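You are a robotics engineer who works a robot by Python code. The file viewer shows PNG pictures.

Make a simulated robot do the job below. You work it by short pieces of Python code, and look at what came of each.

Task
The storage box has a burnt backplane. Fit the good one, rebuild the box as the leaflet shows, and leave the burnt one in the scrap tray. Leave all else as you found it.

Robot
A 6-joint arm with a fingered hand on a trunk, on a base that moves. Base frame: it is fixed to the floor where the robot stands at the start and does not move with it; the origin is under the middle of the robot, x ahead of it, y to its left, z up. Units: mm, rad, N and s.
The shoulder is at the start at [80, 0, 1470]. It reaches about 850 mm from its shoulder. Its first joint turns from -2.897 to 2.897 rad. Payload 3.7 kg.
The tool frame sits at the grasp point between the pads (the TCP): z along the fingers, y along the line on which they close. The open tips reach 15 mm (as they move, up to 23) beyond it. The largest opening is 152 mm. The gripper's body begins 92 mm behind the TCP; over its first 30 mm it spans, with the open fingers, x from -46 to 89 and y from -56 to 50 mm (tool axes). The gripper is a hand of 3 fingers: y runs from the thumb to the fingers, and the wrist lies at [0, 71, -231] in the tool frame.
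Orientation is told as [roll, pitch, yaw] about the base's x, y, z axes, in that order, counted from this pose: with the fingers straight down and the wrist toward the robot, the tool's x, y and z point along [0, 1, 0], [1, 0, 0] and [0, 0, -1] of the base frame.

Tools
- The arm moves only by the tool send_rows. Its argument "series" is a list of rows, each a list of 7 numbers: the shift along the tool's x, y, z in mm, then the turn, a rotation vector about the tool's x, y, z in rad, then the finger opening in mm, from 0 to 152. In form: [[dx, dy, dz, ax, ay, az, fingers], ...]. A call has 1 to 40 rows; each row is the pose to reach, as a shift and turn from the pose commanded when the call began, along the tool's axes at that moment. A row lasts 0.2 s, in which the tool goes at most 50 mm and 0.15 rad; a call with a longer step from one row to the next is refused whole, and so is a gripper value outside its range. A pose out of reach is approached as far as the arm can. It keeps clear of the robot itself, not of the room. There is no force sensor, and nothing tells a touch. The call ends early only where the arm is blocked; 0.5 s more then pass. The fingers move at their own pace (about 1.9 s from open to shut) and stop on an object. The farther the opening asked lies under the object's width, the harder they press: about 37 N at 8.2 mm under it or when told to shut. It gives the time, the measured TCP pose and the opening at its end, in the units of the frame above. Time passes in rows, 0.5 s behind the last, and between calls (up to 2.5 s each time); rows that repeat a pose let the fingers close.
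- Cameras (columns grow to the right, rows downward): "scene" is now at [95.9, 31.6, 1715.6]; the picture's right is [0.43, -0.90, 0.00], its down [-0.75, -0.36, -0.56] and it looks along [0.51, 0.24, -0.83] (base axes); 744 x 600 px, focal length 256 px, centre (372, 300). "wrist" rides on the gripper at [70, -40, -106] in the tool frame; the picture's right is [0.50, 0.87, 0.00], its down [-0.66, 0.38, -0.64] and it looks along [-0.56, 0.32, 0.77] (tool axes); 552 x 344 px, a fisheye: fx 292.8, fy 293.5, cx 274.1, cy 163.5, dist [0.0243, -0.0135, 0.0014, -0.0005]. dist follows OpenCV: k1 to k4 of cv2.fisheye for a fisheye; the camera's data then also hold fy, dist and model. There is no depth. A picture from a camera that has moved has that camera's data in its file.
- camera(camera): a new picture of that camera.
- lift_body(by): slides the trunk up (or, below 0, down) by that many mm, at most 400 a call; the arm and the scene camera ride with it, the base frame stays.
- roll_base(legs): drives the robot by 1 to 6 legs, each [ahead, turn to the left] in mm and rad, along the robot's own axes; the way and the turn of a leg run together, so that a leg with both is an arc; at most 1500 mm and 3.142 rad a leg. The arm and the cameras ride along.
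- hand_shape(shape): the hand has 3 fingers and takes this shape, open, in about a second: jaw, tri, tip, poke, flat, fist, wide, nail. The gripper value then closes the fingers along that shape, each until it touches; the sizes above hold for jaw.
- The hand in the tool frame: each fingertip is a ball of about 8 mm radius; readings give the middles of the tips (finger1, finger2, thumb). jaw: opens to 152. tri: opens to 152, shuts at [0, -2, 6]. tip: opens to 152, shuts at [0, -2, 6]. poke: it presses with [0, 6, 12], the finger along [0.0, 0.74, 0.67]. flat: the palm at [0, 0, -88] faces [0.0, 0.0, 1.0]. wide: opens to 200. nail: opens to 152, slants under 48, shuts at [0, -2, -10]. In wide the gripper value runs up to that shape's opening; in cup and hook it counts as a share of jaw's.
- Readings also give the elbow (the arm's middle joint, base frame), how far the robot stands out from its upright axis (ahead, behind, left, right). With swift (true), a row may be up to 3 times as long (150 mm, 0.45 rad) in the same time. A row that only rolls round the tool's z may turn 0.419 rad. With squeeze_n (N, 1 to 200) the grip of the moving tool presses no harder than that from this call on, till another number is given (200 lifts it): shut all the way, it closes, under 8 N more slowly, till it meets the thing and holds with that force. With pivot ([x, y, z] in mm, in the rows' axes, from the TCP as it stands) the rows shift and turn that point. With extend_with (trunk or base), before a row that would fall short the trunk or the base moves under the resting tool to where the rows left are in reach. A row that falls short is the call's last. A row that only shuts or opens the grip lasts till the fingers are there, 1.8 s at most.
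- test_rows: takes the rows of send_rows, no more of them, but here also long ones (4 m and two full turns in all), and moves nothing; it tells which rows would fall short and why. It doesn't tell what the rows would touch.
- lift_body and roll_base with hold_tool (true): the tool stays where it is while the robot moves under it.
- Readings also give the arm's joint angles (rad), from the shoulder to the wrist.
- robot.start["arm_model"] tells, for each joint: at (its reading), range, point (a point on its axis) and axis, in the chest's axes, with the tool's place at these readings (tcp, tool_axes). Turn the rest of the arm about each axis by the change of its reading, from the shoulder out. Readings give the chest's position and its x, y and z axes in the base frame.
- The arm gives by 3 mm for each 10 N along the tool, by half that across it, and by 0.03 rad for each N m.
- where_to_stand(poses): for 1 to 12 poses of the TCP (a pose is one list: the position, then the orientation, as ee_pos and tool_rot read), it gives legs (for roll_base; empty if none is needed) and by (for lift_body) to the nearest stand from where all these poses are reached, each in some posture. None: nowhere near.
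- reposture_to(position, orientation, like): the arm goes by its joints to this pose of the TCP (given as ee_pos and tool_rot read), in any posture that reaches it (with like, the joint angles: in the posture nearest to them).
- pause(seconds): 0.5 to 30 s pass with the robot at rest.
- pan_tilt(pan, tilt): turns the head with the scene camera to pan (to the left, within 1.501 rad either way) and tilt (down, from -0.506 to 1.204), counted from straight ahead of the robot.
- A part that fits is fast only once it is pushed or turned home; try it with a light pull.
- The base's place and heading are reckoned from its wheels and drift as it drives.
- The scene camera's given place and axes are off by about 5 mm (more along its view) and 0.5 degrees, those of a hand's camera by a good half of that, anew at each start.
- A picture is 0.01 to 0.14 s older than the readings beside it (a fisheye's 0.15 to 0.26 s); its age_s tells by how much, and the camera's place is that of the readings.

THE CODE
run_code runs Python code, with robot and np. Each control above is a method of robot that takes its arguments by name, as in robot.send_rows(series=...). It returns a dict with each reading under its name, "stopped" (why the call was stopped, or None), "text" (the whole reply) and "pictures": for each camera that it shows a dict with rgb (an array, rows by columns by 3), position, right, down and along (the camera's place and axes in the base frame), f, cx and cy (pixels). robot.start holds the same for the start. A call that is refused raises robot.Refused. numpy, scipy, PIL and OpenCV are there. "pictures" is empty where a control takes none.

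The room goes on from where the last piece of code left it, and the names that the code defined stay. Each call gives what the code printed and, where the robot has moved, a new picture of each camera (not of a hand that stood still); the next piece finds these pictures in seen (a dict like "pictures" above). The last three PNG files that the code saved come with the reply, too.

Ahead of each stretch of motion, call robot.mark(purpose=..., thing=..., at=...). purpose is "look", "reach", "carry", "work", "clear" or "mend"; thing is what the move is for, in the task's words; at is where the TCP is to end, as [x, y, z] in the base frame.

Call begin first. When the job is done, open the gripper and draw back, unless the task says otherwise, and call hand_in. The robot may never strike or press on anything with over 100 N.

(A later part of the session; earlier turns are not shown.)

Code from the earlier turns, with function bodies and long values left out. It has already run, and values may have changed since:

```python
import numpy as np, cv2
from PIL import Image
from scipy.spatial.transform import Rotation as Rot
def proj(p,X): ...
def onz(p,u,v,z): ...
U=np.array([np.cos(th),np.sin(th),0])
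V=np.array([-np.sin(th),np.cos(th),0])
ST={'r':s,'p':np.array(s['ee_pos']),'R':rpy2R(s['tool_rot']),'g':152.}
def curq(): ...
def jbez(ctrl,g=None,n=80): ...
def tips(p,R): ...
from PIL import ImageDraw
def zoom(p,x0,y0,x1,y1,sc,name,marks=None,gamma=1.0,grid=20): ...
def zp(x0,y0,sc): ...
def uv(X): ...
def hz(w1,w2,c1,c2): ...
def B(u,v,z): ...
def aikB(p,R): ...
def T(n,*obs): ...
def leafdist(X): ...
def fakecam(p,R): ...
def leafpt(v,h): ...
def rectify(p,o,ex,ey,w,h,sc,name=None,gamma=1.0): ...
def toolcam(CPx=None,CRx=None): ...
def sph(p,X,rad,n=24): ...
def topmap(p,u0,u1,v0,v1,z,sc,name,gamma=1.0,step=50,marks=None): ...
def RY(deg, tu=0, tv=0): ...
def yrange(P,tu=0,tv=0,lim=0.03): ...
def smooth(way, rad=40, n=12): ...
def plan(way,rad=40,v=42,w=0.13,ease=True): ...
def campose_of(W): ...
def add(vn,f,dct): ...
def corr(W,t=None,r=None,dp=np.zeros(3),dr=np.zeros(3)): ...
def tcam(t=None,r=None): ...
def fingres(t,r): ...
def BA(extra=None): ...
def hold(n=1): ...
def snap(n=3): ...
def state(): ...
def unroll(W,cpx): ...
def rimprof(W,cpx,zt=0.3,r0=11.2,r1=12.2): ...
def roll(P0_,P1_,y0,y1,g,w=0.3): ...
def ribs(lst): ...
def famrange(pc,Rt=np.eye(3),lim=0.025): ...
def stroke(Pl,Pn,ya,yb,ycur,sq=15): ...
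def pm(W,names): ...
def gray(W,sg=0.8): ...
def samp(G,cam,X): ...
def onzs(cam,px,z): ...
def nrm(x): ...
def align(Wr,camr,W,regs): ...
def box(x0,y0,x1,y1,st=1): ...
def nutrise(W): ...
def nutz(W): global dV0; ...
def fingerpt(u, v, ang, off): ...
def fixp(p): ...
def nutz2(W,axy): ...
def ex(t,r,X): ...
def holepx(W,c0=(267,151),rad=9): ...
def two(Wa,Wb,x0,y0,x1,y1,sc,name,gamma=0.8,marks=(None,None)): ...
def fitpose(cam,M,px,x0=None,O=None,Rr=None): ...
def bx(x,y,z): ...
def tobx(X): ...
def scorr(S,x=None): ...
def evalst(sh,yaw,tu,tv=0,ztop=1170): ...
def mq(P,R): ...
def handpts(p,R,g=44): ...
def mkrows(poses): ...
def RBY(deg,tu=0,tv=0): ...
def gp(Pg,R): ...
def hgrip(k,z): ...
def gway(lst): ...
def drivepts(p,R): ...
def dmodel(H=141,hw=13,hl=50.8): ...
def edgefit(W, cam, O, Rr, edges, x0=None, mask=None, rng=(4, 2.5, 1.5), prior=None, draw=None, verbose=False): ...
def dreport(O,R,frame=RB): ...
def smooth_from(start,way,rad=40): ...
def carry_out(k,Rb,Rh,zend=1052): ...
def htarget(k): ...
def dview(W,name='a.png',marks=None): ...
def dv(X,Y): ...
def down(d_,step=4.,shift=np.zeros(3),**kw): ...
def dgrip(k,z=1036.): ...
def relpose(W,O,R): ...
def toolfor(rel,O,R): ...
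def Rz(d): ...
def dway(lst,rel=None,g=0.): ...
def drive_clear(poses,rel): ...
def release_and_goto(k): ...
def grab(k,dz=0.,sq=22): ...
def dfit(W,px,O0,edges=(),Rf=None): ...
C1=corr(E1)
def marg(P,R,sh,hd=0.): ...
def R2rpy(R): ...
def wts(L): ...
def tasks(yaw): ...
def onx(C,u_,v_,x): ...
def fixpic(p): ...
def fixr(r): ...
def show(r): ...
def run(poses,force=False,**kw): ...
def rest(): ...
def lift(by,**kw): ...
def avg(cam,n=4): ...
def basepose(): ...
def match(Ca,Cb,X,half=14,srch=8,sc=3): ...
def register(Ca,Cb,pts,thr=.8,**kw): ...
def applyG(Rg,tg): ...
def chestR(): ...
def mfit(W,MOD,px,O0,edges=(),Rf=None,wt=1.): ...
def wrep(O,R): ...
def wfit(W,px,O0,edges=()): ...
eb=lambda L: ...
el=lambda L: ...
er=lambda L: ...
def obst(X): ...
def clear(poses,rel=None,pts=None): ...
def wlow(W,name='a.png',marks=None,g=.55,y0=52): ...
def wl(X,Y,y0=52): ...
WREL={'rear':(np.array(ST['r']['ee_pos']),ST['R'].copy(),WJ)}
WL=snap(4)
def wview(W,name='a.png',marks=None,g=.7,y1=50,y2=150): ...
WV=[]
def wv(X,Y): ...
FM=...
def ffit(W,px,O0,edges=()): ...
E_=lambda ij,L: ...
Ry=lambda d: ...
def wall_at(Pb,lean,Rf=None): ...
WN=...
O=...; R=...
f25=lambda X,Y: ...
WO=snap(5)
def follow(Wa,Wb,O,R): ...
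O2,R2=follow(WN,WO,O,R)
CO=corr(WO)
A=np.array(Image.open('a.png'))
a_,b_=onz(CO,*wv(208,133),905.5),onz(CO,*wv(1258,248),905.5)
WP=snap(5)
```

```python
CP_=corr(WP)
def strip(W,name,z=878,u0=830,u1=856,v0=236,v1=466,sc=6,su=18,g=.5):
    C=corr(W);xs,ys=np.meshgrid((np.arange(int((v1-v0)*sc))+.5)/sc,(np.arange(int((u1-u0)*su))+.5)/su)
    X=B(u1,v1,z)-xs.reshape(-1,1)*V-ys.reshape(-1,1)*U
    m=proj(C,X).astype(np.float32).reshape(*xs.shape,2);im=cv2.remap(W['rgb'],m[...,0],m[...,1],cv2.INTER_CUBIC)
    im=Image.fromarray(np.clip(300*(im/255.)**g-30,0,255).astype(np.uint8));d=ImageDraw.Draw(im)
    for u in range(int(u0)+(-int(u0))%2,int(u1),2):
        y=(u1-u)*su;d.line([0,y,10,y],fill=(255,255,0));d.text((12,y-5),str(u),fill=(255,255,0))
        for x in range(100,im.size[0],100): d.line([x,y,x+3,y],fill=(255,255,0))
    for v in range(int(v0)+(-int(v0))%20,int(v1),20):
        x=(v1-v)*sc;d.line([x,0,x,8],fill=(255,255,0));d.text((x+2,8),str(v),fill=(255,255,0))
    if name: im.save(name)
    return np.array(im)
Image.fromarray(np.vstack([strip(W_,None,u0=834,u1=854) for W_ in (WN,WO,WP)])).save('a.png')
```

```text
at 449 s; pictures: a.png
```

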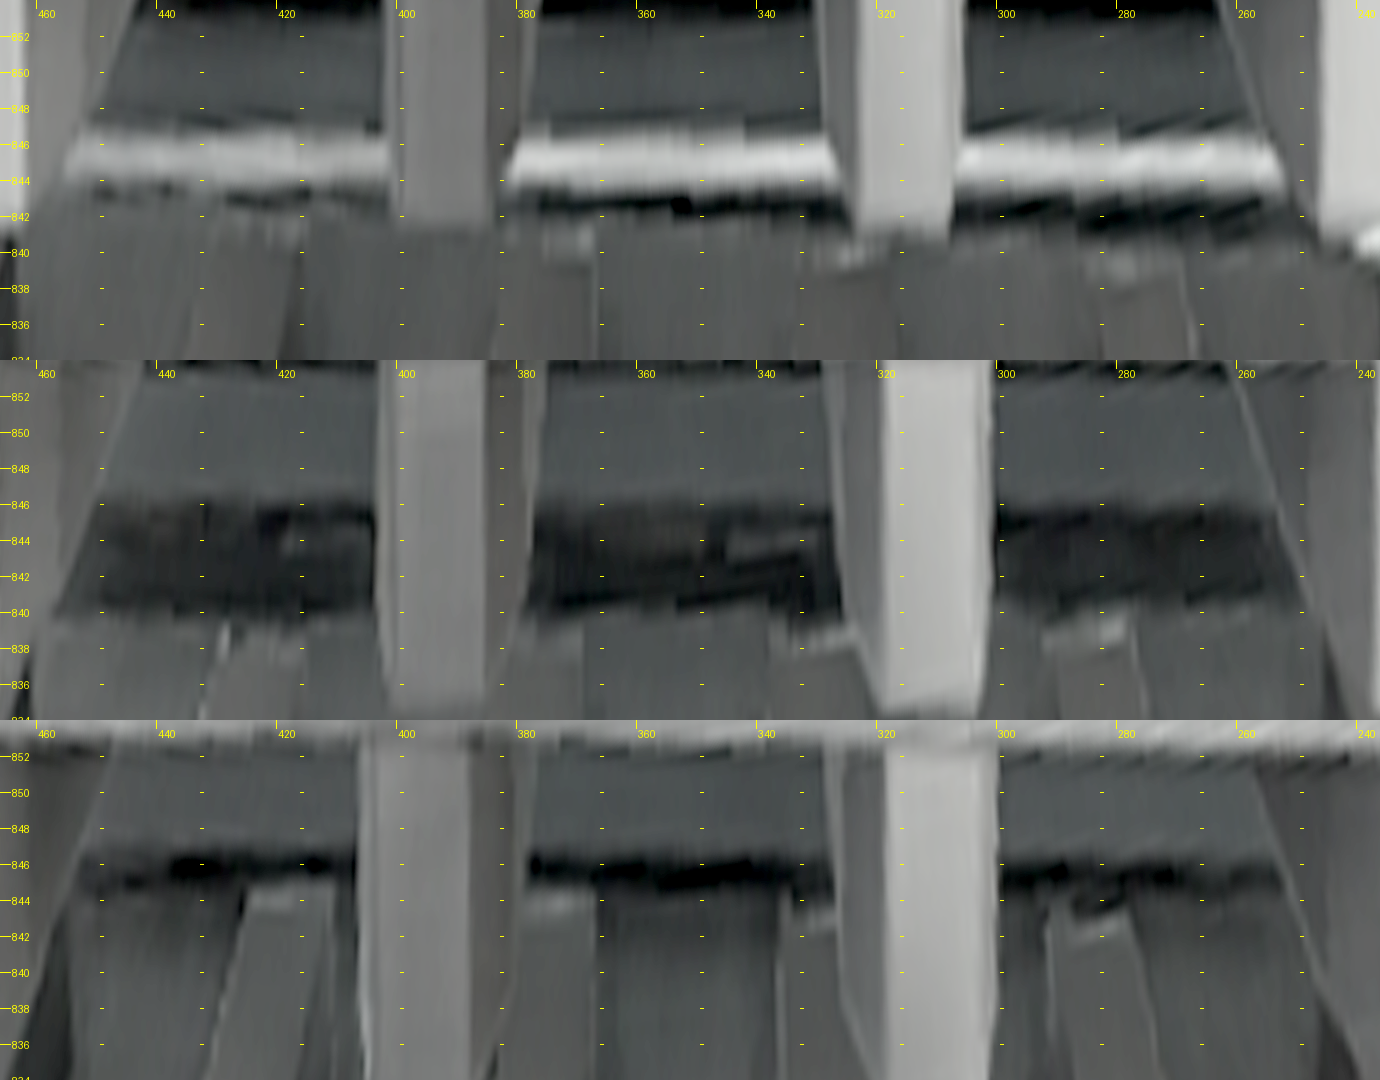

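```python
O3,R3=ffit(WP,{0:wv(224,748),1:wv(1046,1043),4:wv(220,95)},B(832,351,1002),E_((8,9),[(570,150),(355,545)])+E_((10,11),[(895,195),(1015,540)])+E_((12,13),[(700,275),(575,540)])+E_((14,15),[(738,260),(805,540)])+E_((8,10),[(660,72),(830,180)]))
wview(WP,'a.png',g=.55,y1=45,y2=160,marks=proj(CP_,O3+FM@R3.T))
zoom(WP,15,30,75,70,14,'b.png',gamma=.6,grid=10);A=np.array(Image.open('b.png'));zoom(WP,480,55,540,95,14,'b.png',gamma=.6,grid=10);Image.fromarray(np.vstack([A,np.array(Image.open('b.png'))])).save('b.png')
S6=avg('scene',8);zoom(S6,305,270,385,335,14,'c.png',gamma=.7,grid=10)
```

```text
top [ 831.1  353.1 1000.9] [ 129.8  403.3 1000.9] rot(box) deg [-1.11 -6.62  0.35] BL [845.5 459.7 874.6] [143.6 509.9 874.6] BR [845.6 241.7 879. ] [144.7 292.  879. ]
res 0.72 [-0.3  0.3  0.4 -0.   0.8 -0.6 -0.9 -0.6  0.9  0.6  0.6  1.  -1.5 -1.1 -0.1  0. ]
at 449 s; pictures: a.png, b.png, c.png
```

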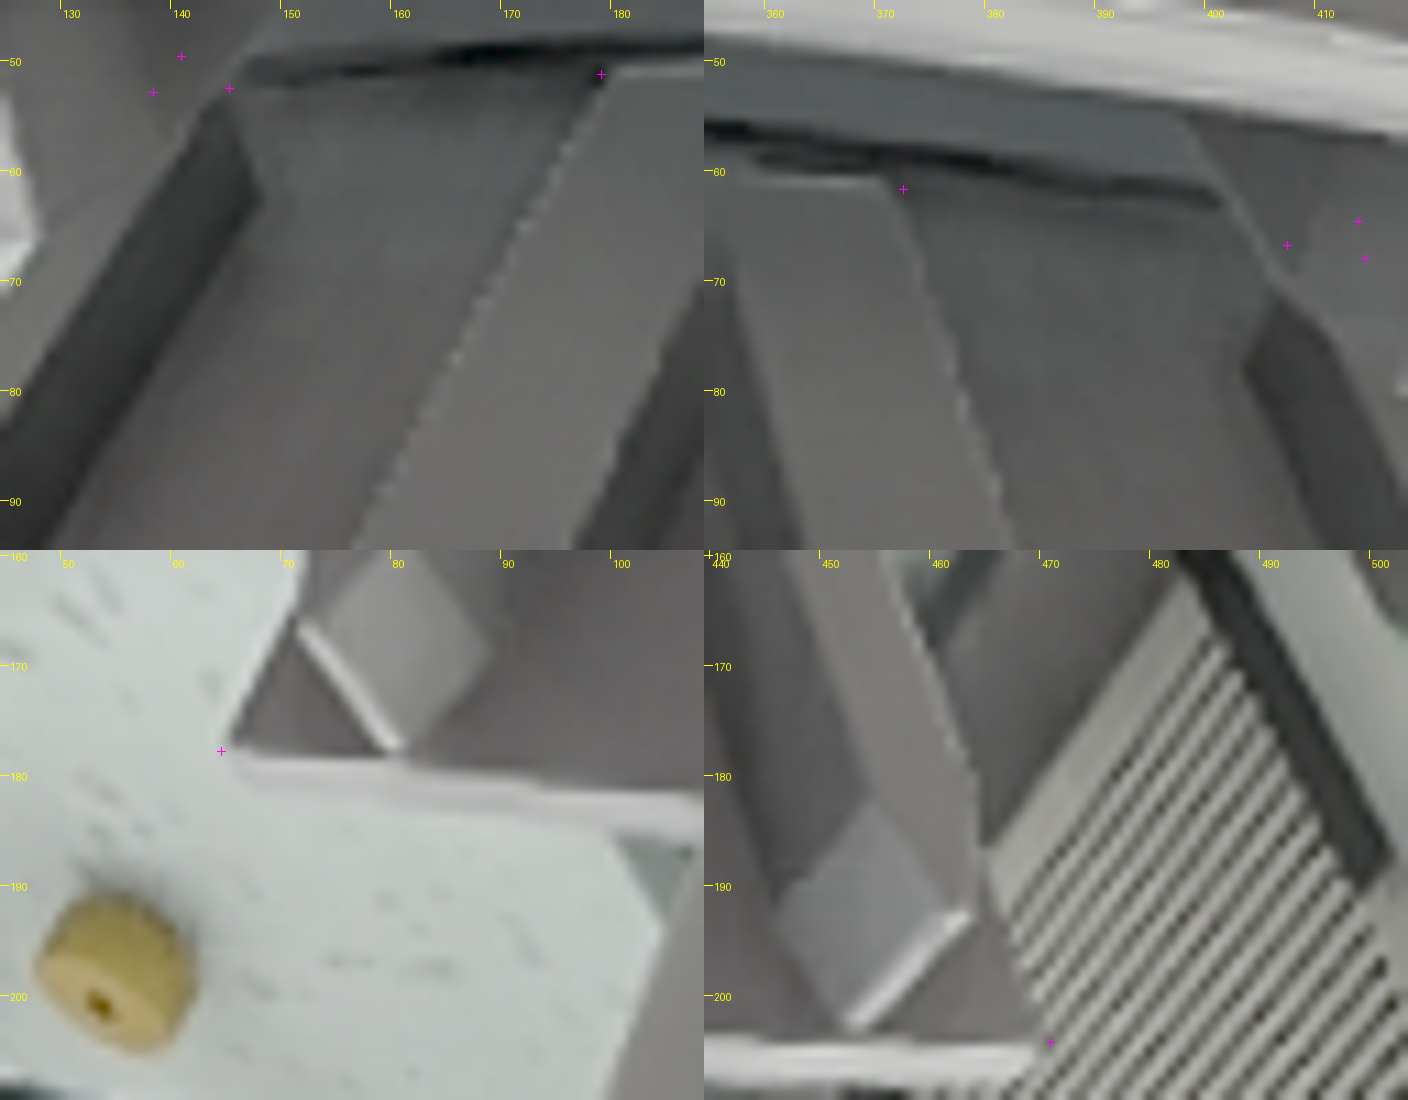

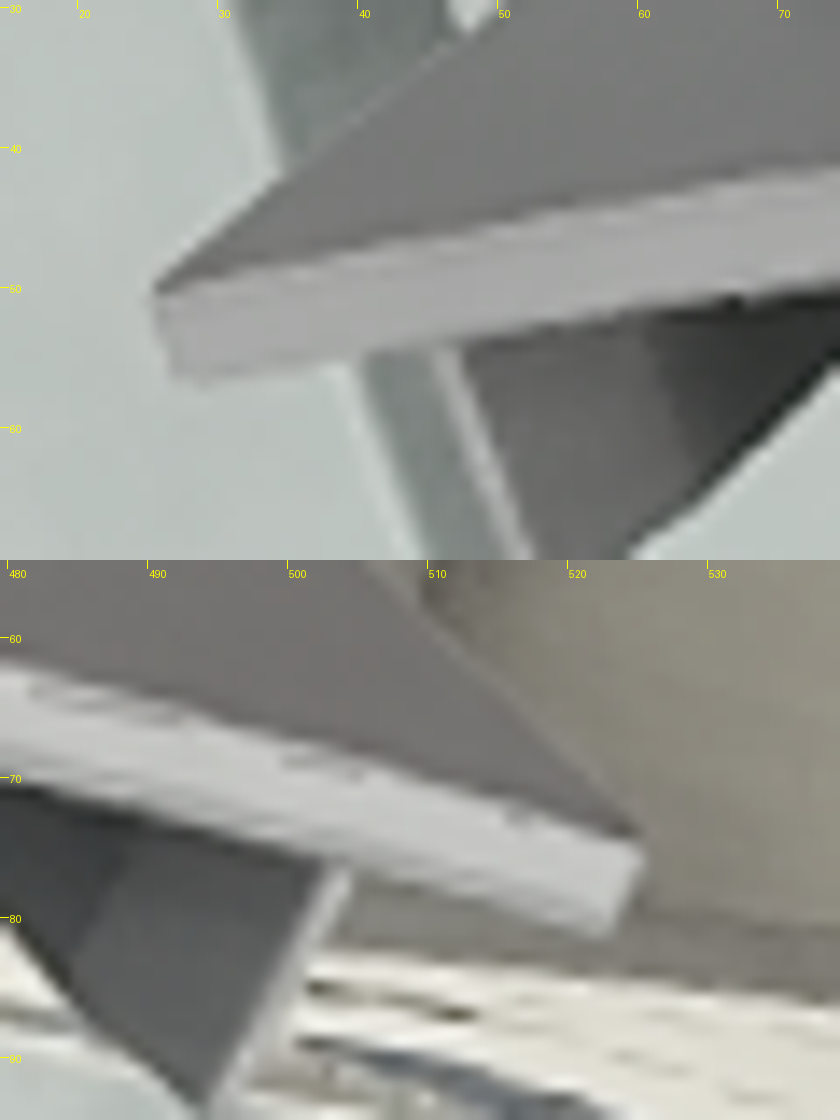

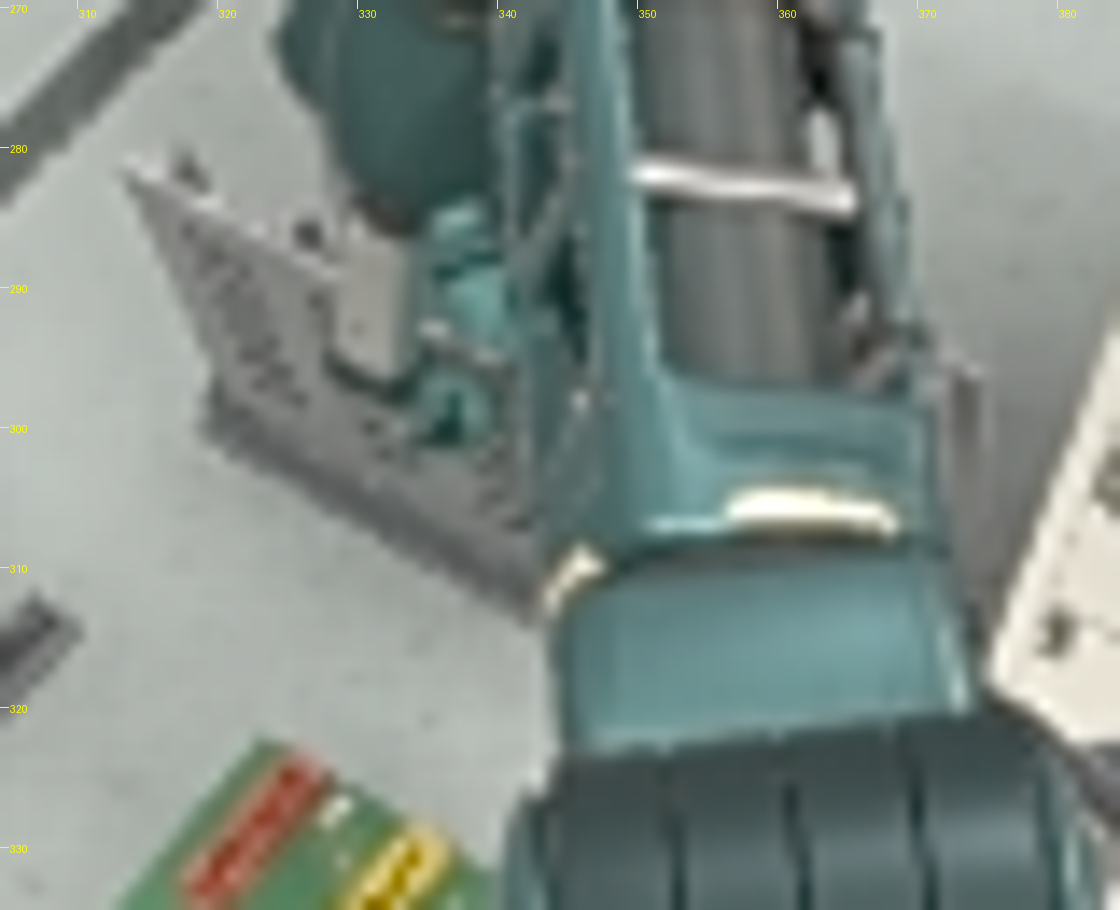

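```python
a_,b_=onz(CP_,*zp(15,30,14)(155,297),987),onz(CP_,*zp(480,55,14)(648,290),987);print('parked',uv(a_),uv(b_),np.linalg.norm(a_-b_).round(1),uv((a_+b_)/2))
for z in (999,1001,1003):
    a_,b_=onz(CP_,*wv(224,748),z),onz(CP_,*wv(1046,1043),z);print('held',uv(a_),uv(b_),np.linalg.norm(a_-b_).round(1),uv((a_+b_)/2))
for z in (1007,1009):
    a_,b_=onz(CO,*wv(224,779),z),onz(CO,*wv(1053,992),z);print('before',uv(a_),uv(b_),np.linalg.norm(a_-b_).round(1),uv((a_+b_)/2))
print('rib bottoms now',[uv(onz(CP_,*wv(*q),898)) for q in ((220,95),(612,73),(880,182))],'before',[uv(onz(CO,*wv(*q),905.5)) for q in ((208,133),(612,100),(858,186))])
print(uv(CP_['position']))
```

```text
parked [901.3 459.3 987. ] [900.5 241.5 987. ] 217.9 [900.9 350.4 987. ]
held [831.7 461.4 999. ] [825.7 238.9 999. ] 222.6 [828.7 350.2 999. ]
held [ 834.2  458.7 1001. ] [ 828.3  241.6 1001. ] 217.2 [ 831.3  350.1 1001. ]
held [ 836.7  456.  1003. ] [ 831.   244.3 1003. ] 211.8 [ 833.9  350.1 1003. ]
before [ 830.1  462.8 1007. ] [ 830.2  242.2 1007. ] 220.6 [ 830.1  352.5 1007. ]
before [ 832.7  460.  1009. ] [ 832.8  244.9 1009. ] 215.2 [ 832.7  352.4 1009. ]
rib bottoms now [array([852.8, 444.9, 898. ]), array([853. , 417.2, 898. ]), array([852.1, 285. , 898. ])] before [array([849.9, 446.9, 905.5]), array([851. , 418. , 905.5]), array([851.6, 287. , 905.5])]
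[ 936.2  348.6 1081.6]
at 449 s; pictures: none, as the robot has not moved
```

```python
pa,Ra=ST['p'].copy(),ST['R'].copy()
robot.mark(purpose='mend',thing='front side wall',at=[float(x) for x in pa+[0,0,-8]])
Rr=Rot.from_rotvec(U*np.radians(0.5)+V*np.radians(0.9)).as_matrix()
run([(pa+[0,0,3],Ra,0.),(pa+[0,0,5.5],Ra,0.),(pa+[0,0,5.5]-V*0.3,Rr@Ra,0.)],squeeze_n=20);rest();state()
WQ=snap(6);wview(WQ,'b.png',g=.55,y1=45,y2=160)
Image.fromarray(np.vstack([strip(W_,None,u0=834,u1=854) for W_ in (WP,WQ)])).save('a.png')
```

```text
rows 3 margin 0.291 max dq 0.02 bad [] q end [-0.57  0.71  0.    0.9   0.38 -1.04  2.7 ]
{'stopped': None, 't': 450.2, 'finger_gap': 11.7, 'joint angles': [-0.571, 0.705, 0.0, 0.915, 0.387, -1.051, 2.7], 'robot x, y, heading': [363.4, 23.2, 0.339]} chest z 1478.7
meas-cmd uv [-0.1  1.   0.8] [0.004 0.001 0.004]
tcp [840.8 349.  989.9] cmd [841.7 348.9 987.2] rot err [ 0.004 -0.001  0.005] gap 11.7 [[4.7, 3.5, 0.9], [-13.1, 8.3, 5.9], [0.3, -5.9, 3.3]]
at 451 s; pictures: scene, wrist, b.png, a.png
```

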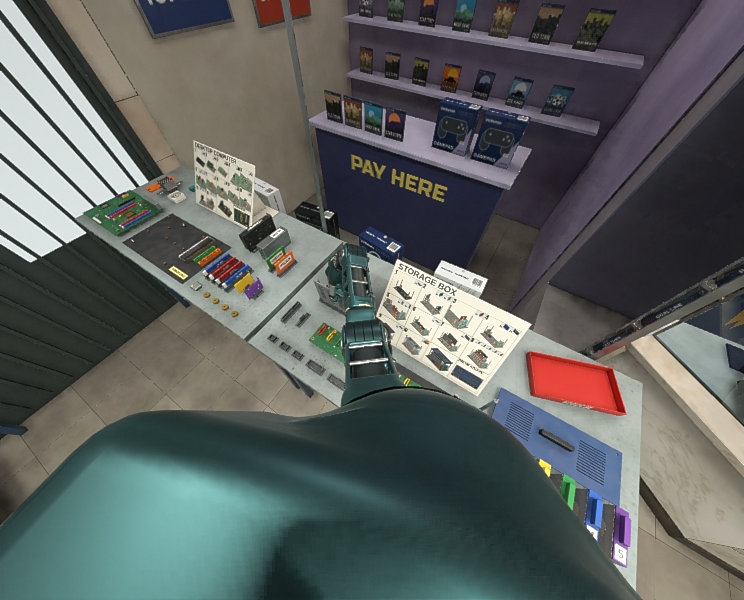

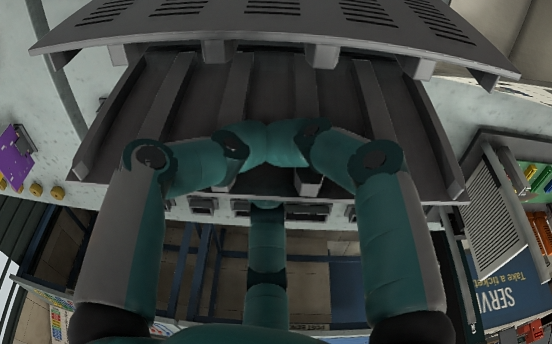

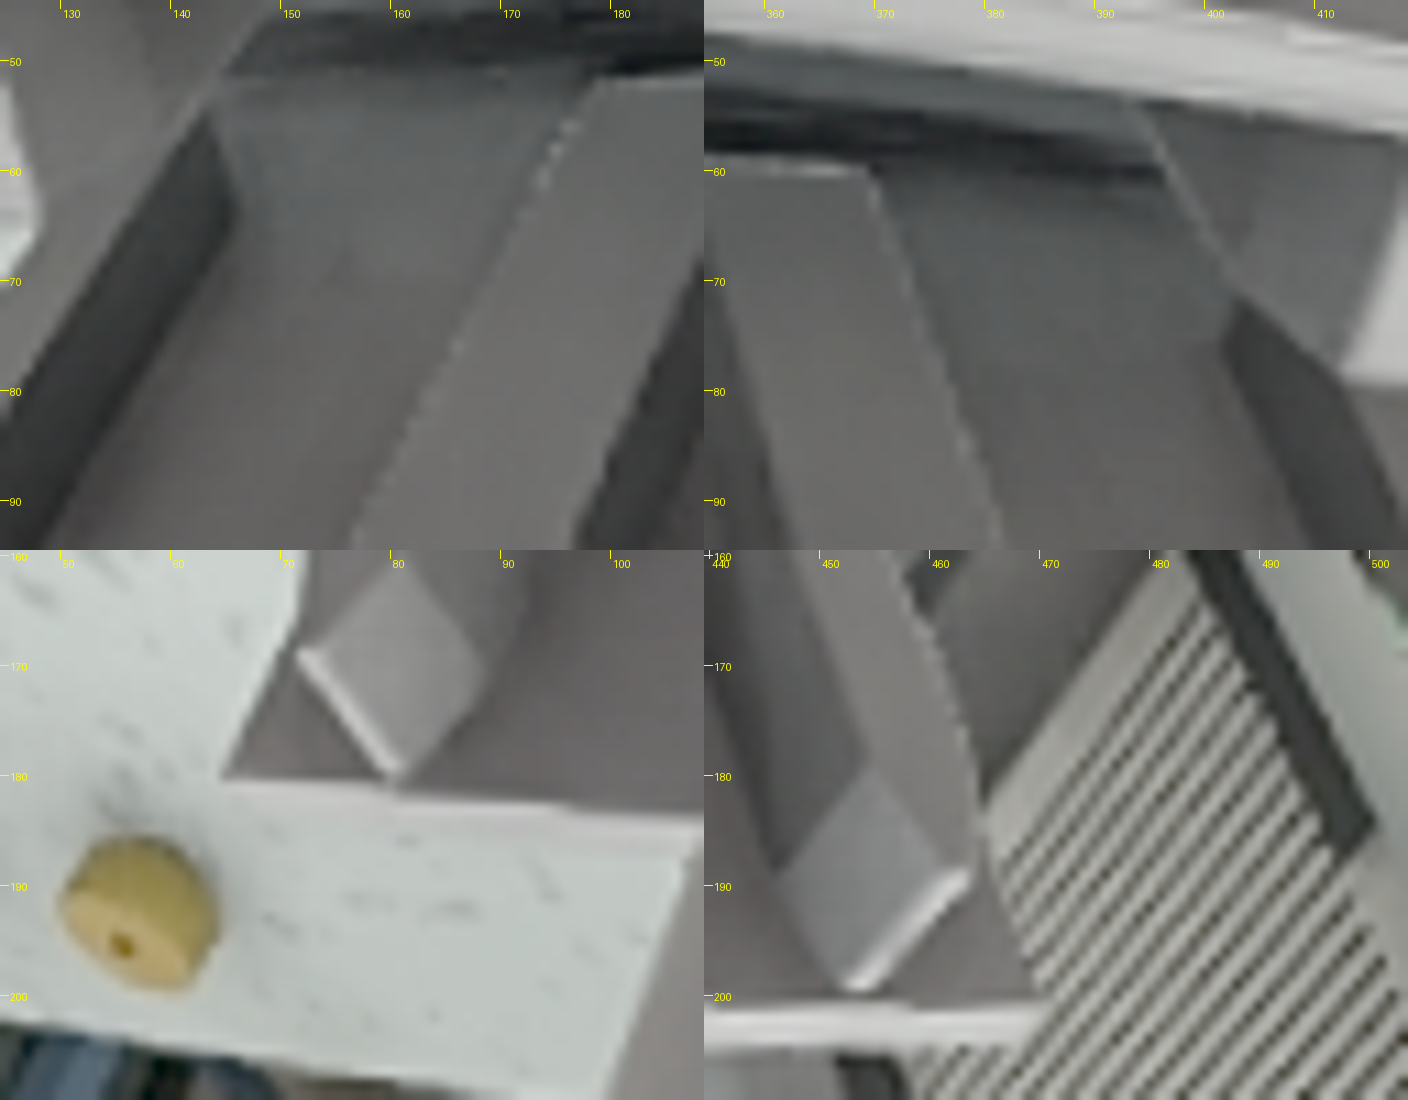

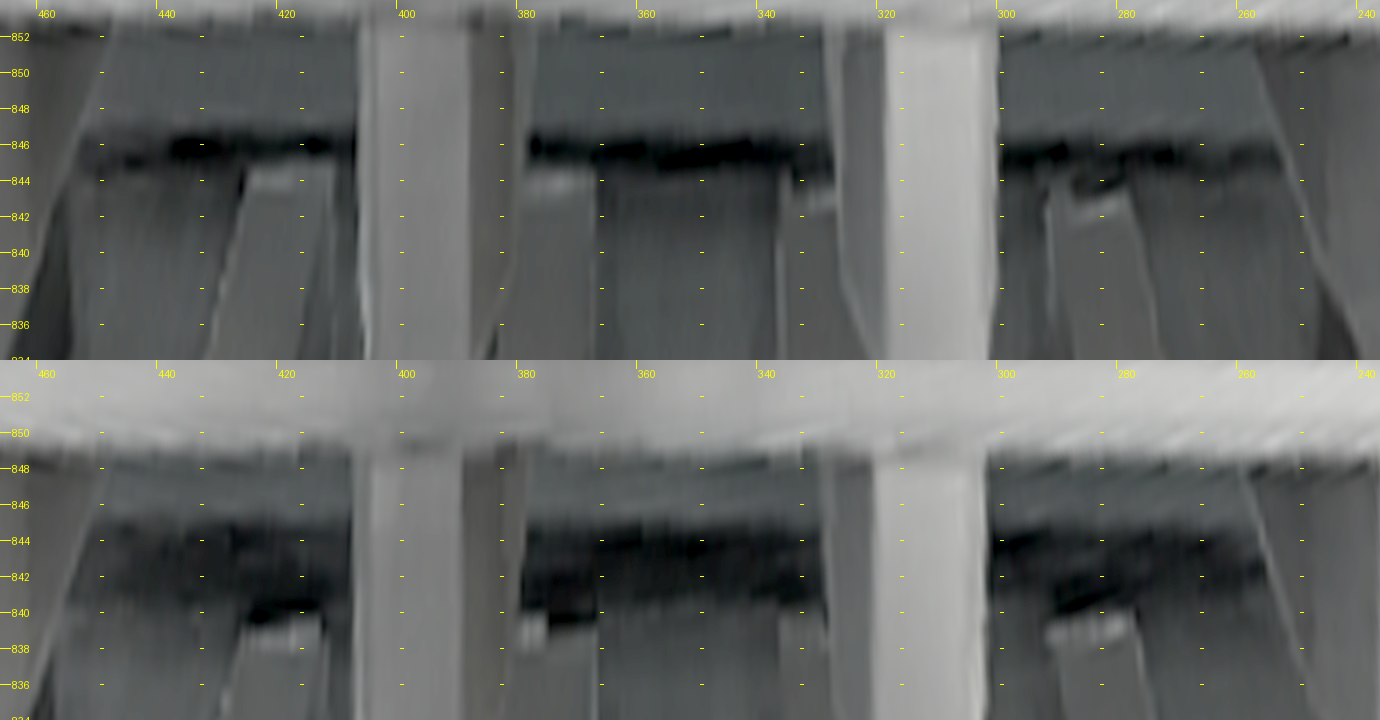

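```python
CQ=corr(WQ)
zoom(WQ,15,30,75,70,14,'b.png',gamma=.6,grid=10);A=np.array(Image.open('b.png'));zoom(WQ,480,55,540,95,14,'b.png',gamma=.6,grid=10);Image.fromarray(np.vstack([A,np.array(Image.open('b.png'))])).save('b.png')
O3,R3=ffit(WQ,{0:wv(219,780),1:wv(1050,1006),4:wv(208,113)},B(832,351,1005),E_((8,9),[(570,130),(355,545)])+E_((10,11),[(875,190),(1003,540)])+E_((12,13),[(700,262),(575,540)])+E_((14,15),[(715,255),(795,540)])+E_((8,10),[(660,78),(830,168)])+eb([(400,72),(1000,185)]))
a_,b_=onz(CQ,*wv(595,82),902),onz(CQ,*wv(868,172),902);print(uv(a_),uv(b_),np.linalg.norm(a_-b_).round(1),uv((a_+b_)/2))
zoom(WQ,225,40,320,70,14,'a.png',gamma=.5,grid=10)
```

```text
top [ 830.9  349.8 1004. ] [ 129.5  400.1 1004. ] rot(box) deg [ 0.35 -4.86  0.26] BL [841.4 459.6 880.1] [139.6 509.8 880.1] BR [841.5 241.6 878.8] [140.6 291.8 878.8]
res 0.75 [-0.4 -0.2  0.3 -0.1  0.2 -0.4 -0.5 -0.5  0.6  0.7  0.7  1.  -1.1 -0.9 -1.  -1.2  0.6  1.4]
[850.2 416.5 902. ] [850.9 285.  902. ] 131.5 [850.6 350.7 902. ]
at 451 s; pictures: b.png, a.png
```

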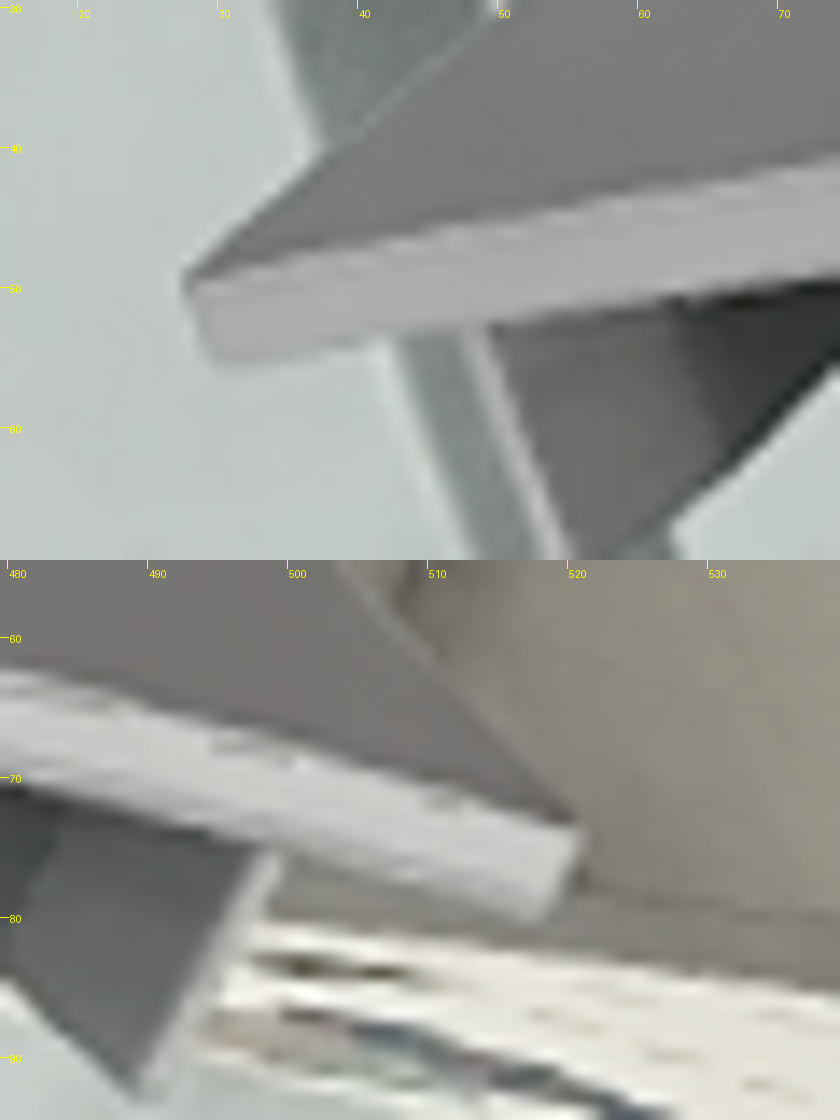

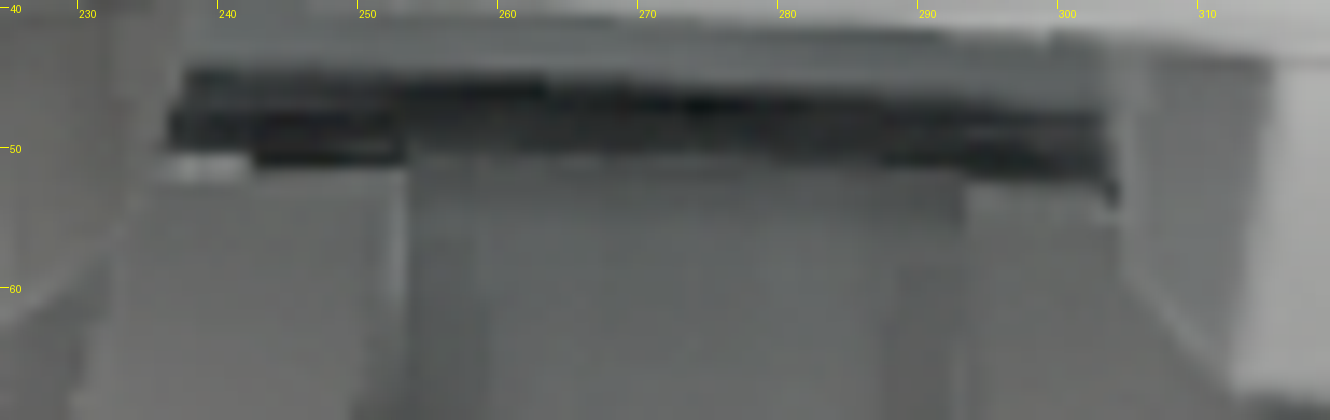

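```python
a_,b_=onz(CQ,*zp(15,30,14)(183,283),987),onz(CQ,*zp(480,55,14)(585,270),987);vc=uv((a_+b_)/2)[1];print('parked',uv(a_),uv(b_),np.linalg.norm(a_-b_).round(1),vc)
dvv=float(np.clip(vc+0.2-350.7,-1,1))
robot.mark(purpose='carry',thing='front side wall',at=[float(x) for x in ST['p']+[0,0,-17]])
r=down(6,step=1.5,shift=V*dvv-U*0.2,squeeze_n=20);rest();state()
WR=snap(6);wview(WR,'b.png',g=.55,y1=45,y2=160)
Image.fromarray(np.vstack([strip(W_,None,u0=834,u1=854) for W_ in (WQ,WR)])).save('a.png')
```

```text
parked [899.7 458.4 987. ] [899.3 241.5 987. ] 216.9 349.9
rows 5 margin 0.299 max dq 0.01 bad [] q end [-0.57  0.71  0.    0.88  0.39 -1.02  2.69]
{'stopped': None, 't': 452.0, 'finger_gap': 11.7, 'joint angles': [-0.571, 0.703, 0.0, 0.894, 0.393, -1.028, 2.69], 'robot x, y, heading': [363.4, 23.2, 0.341]} chest z 1478.7
meas-cmd uv [0.1 2.  1.5] [ 0.007 -0.002  0.003]
tcp [841.5 350.2 982.6] cmd [841.5 348.3 981.2] rot err [ 0.007 -0.002  0.003] gap 11.7 [[4.7, 3.5, 0.9], [-13.1, 8.3, 5.9], [0.3, -5.9, 3.3]]
at 453 s; pictures: scene, wrist, b.png, a.png
```

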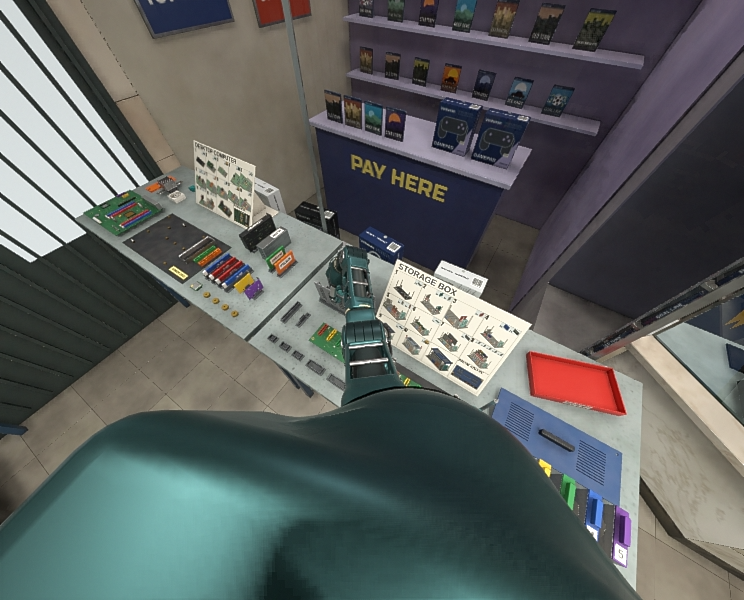

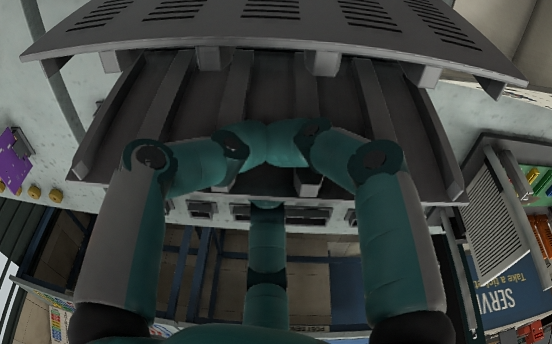

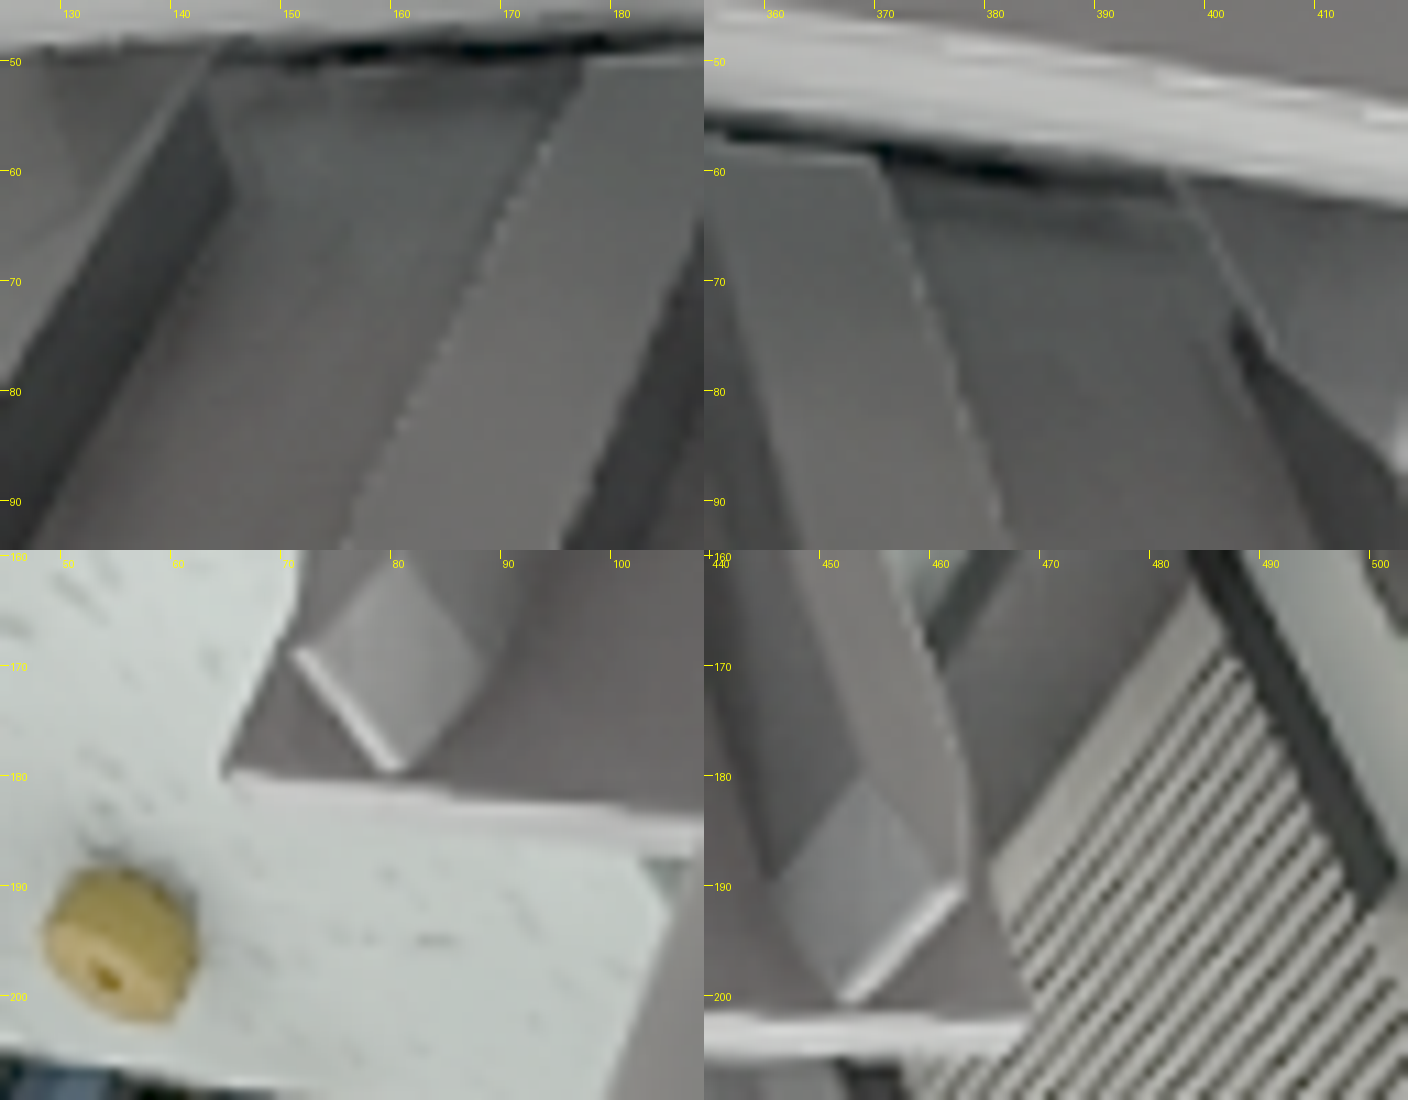

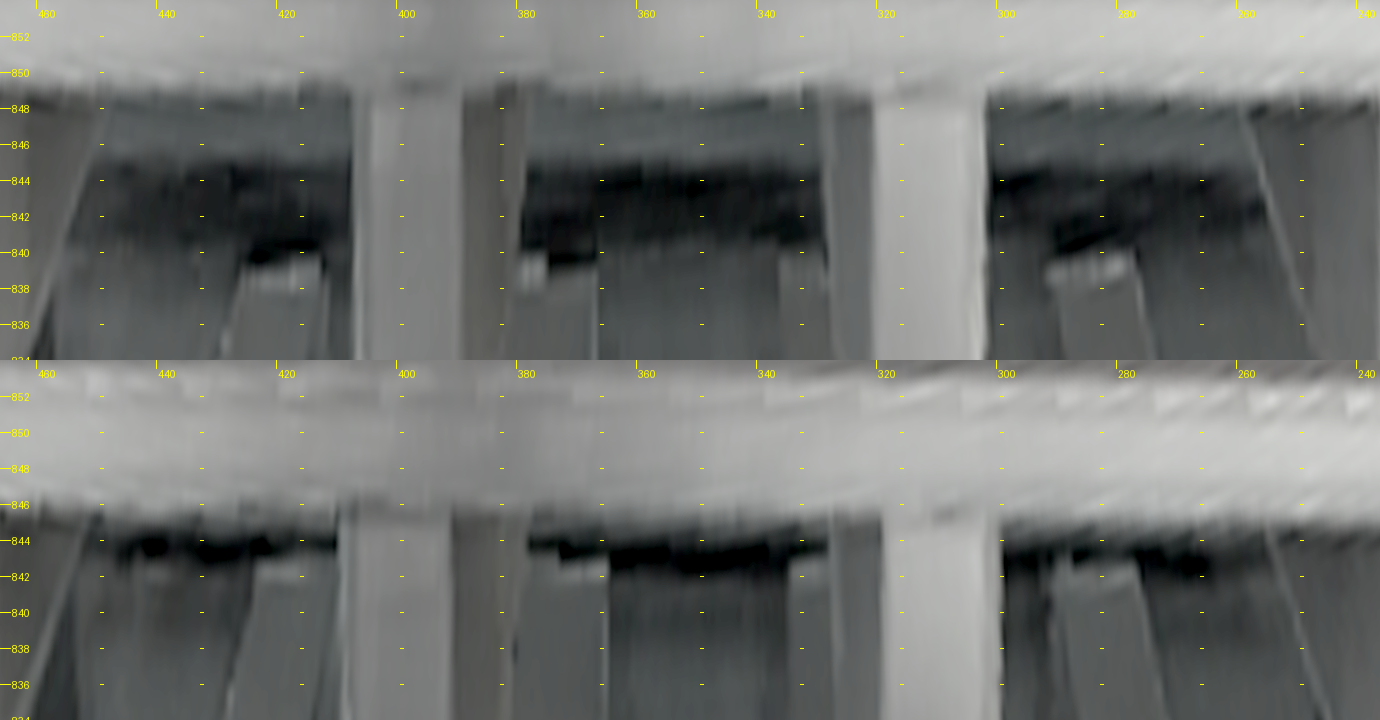

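```python
pa,Ra=ST['p'].copy(),ST['R'].copy();piv=B(840.5,350,876)
poses=[]
for d_,a_ in ((1.5,0.8),(3.5,1.6),(6,2.4),(8.5,2.8),(11,2.8),(13,2.8)):
    Rr=Rot.from_rotvec(V*np.radians(a_)).as_matrix();poses.append((piv+Rr@(pa-piv)+[0,0,-d_],Rr@Ra,0.))
run(poses,squeeze_n=20);rest();state()
WS=snap(4);Image.fromarray((255*(WS['rgb']/255.)**.7).astype(np.uint8)).resize((1380,860),Image.BICUBIC).save('b.png')
```

```text
rows 6 margin 0.322 max dq 0.06 bad [] q end [-0.55  0.79  0.    0.66  0.46 -0.95  2.62]
{'stopped': None, 't': 454.0, 'finger_gap': 11.8, 'joint angles': [-0.552, 0.789, 0.0, 0.684, 0.456, -0.953, 2.625], 'robot x, y, heading': [363.4, 23.2, 0.339]} chest z 1478.7
meas-cmd uv [0.5 0.5 3.4] [ 0.006 -0.006  0.003]
tcp [847.1 348.8 971.5] cmd [846.6 348.3 968. ] rot err [ 0.006 -0.006  0.003] gap 11.8 [[4.7, 3.5, 0.9], [-13.1, 8.3, 5.9], [-0.6, -6.1, 2.6]]
at 454 s; pictures: scene, wrist, b.png
```

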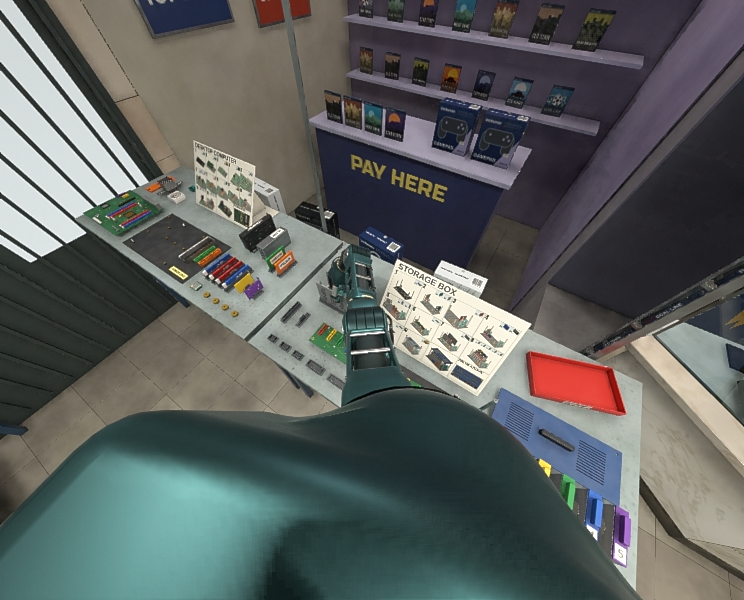

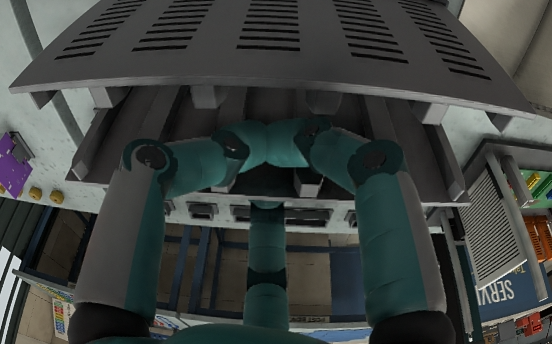

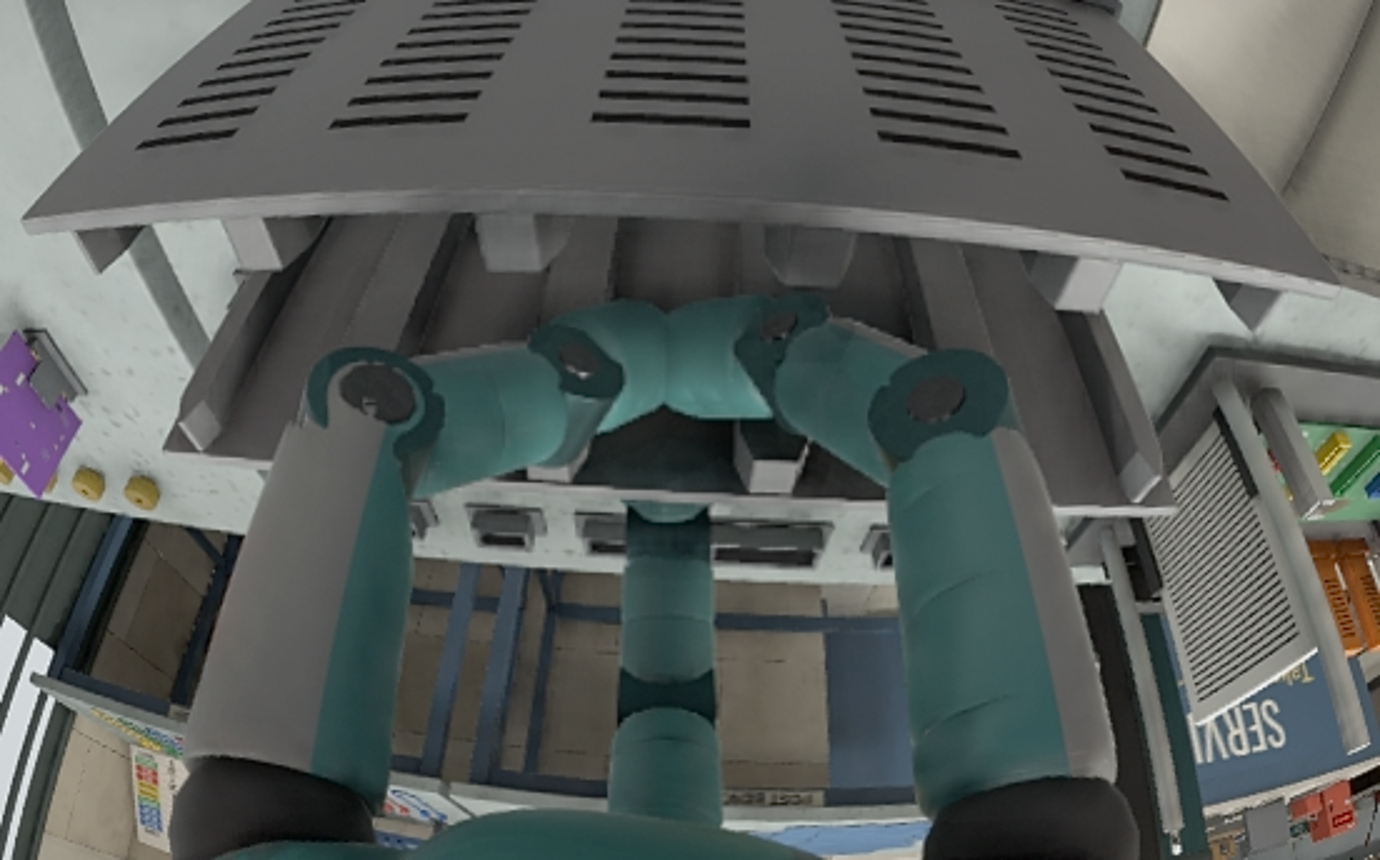

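```python
WREL['front']=(np.array(ST['r']['ee_pos']),ST['R'].copy(),WS)
zoom(WL,135,0,215,85,12,'a.png',gamma=.7,grid=10)
zoom(WL,335,0,415,85,12,'b.png',gamma=.7,grid=10)
CL=corr(WL);print(tobx(CL['position']))
```

```text
[  45.3   17.5 1098.5]
at 454 s; pictures: a.png, b.png
```

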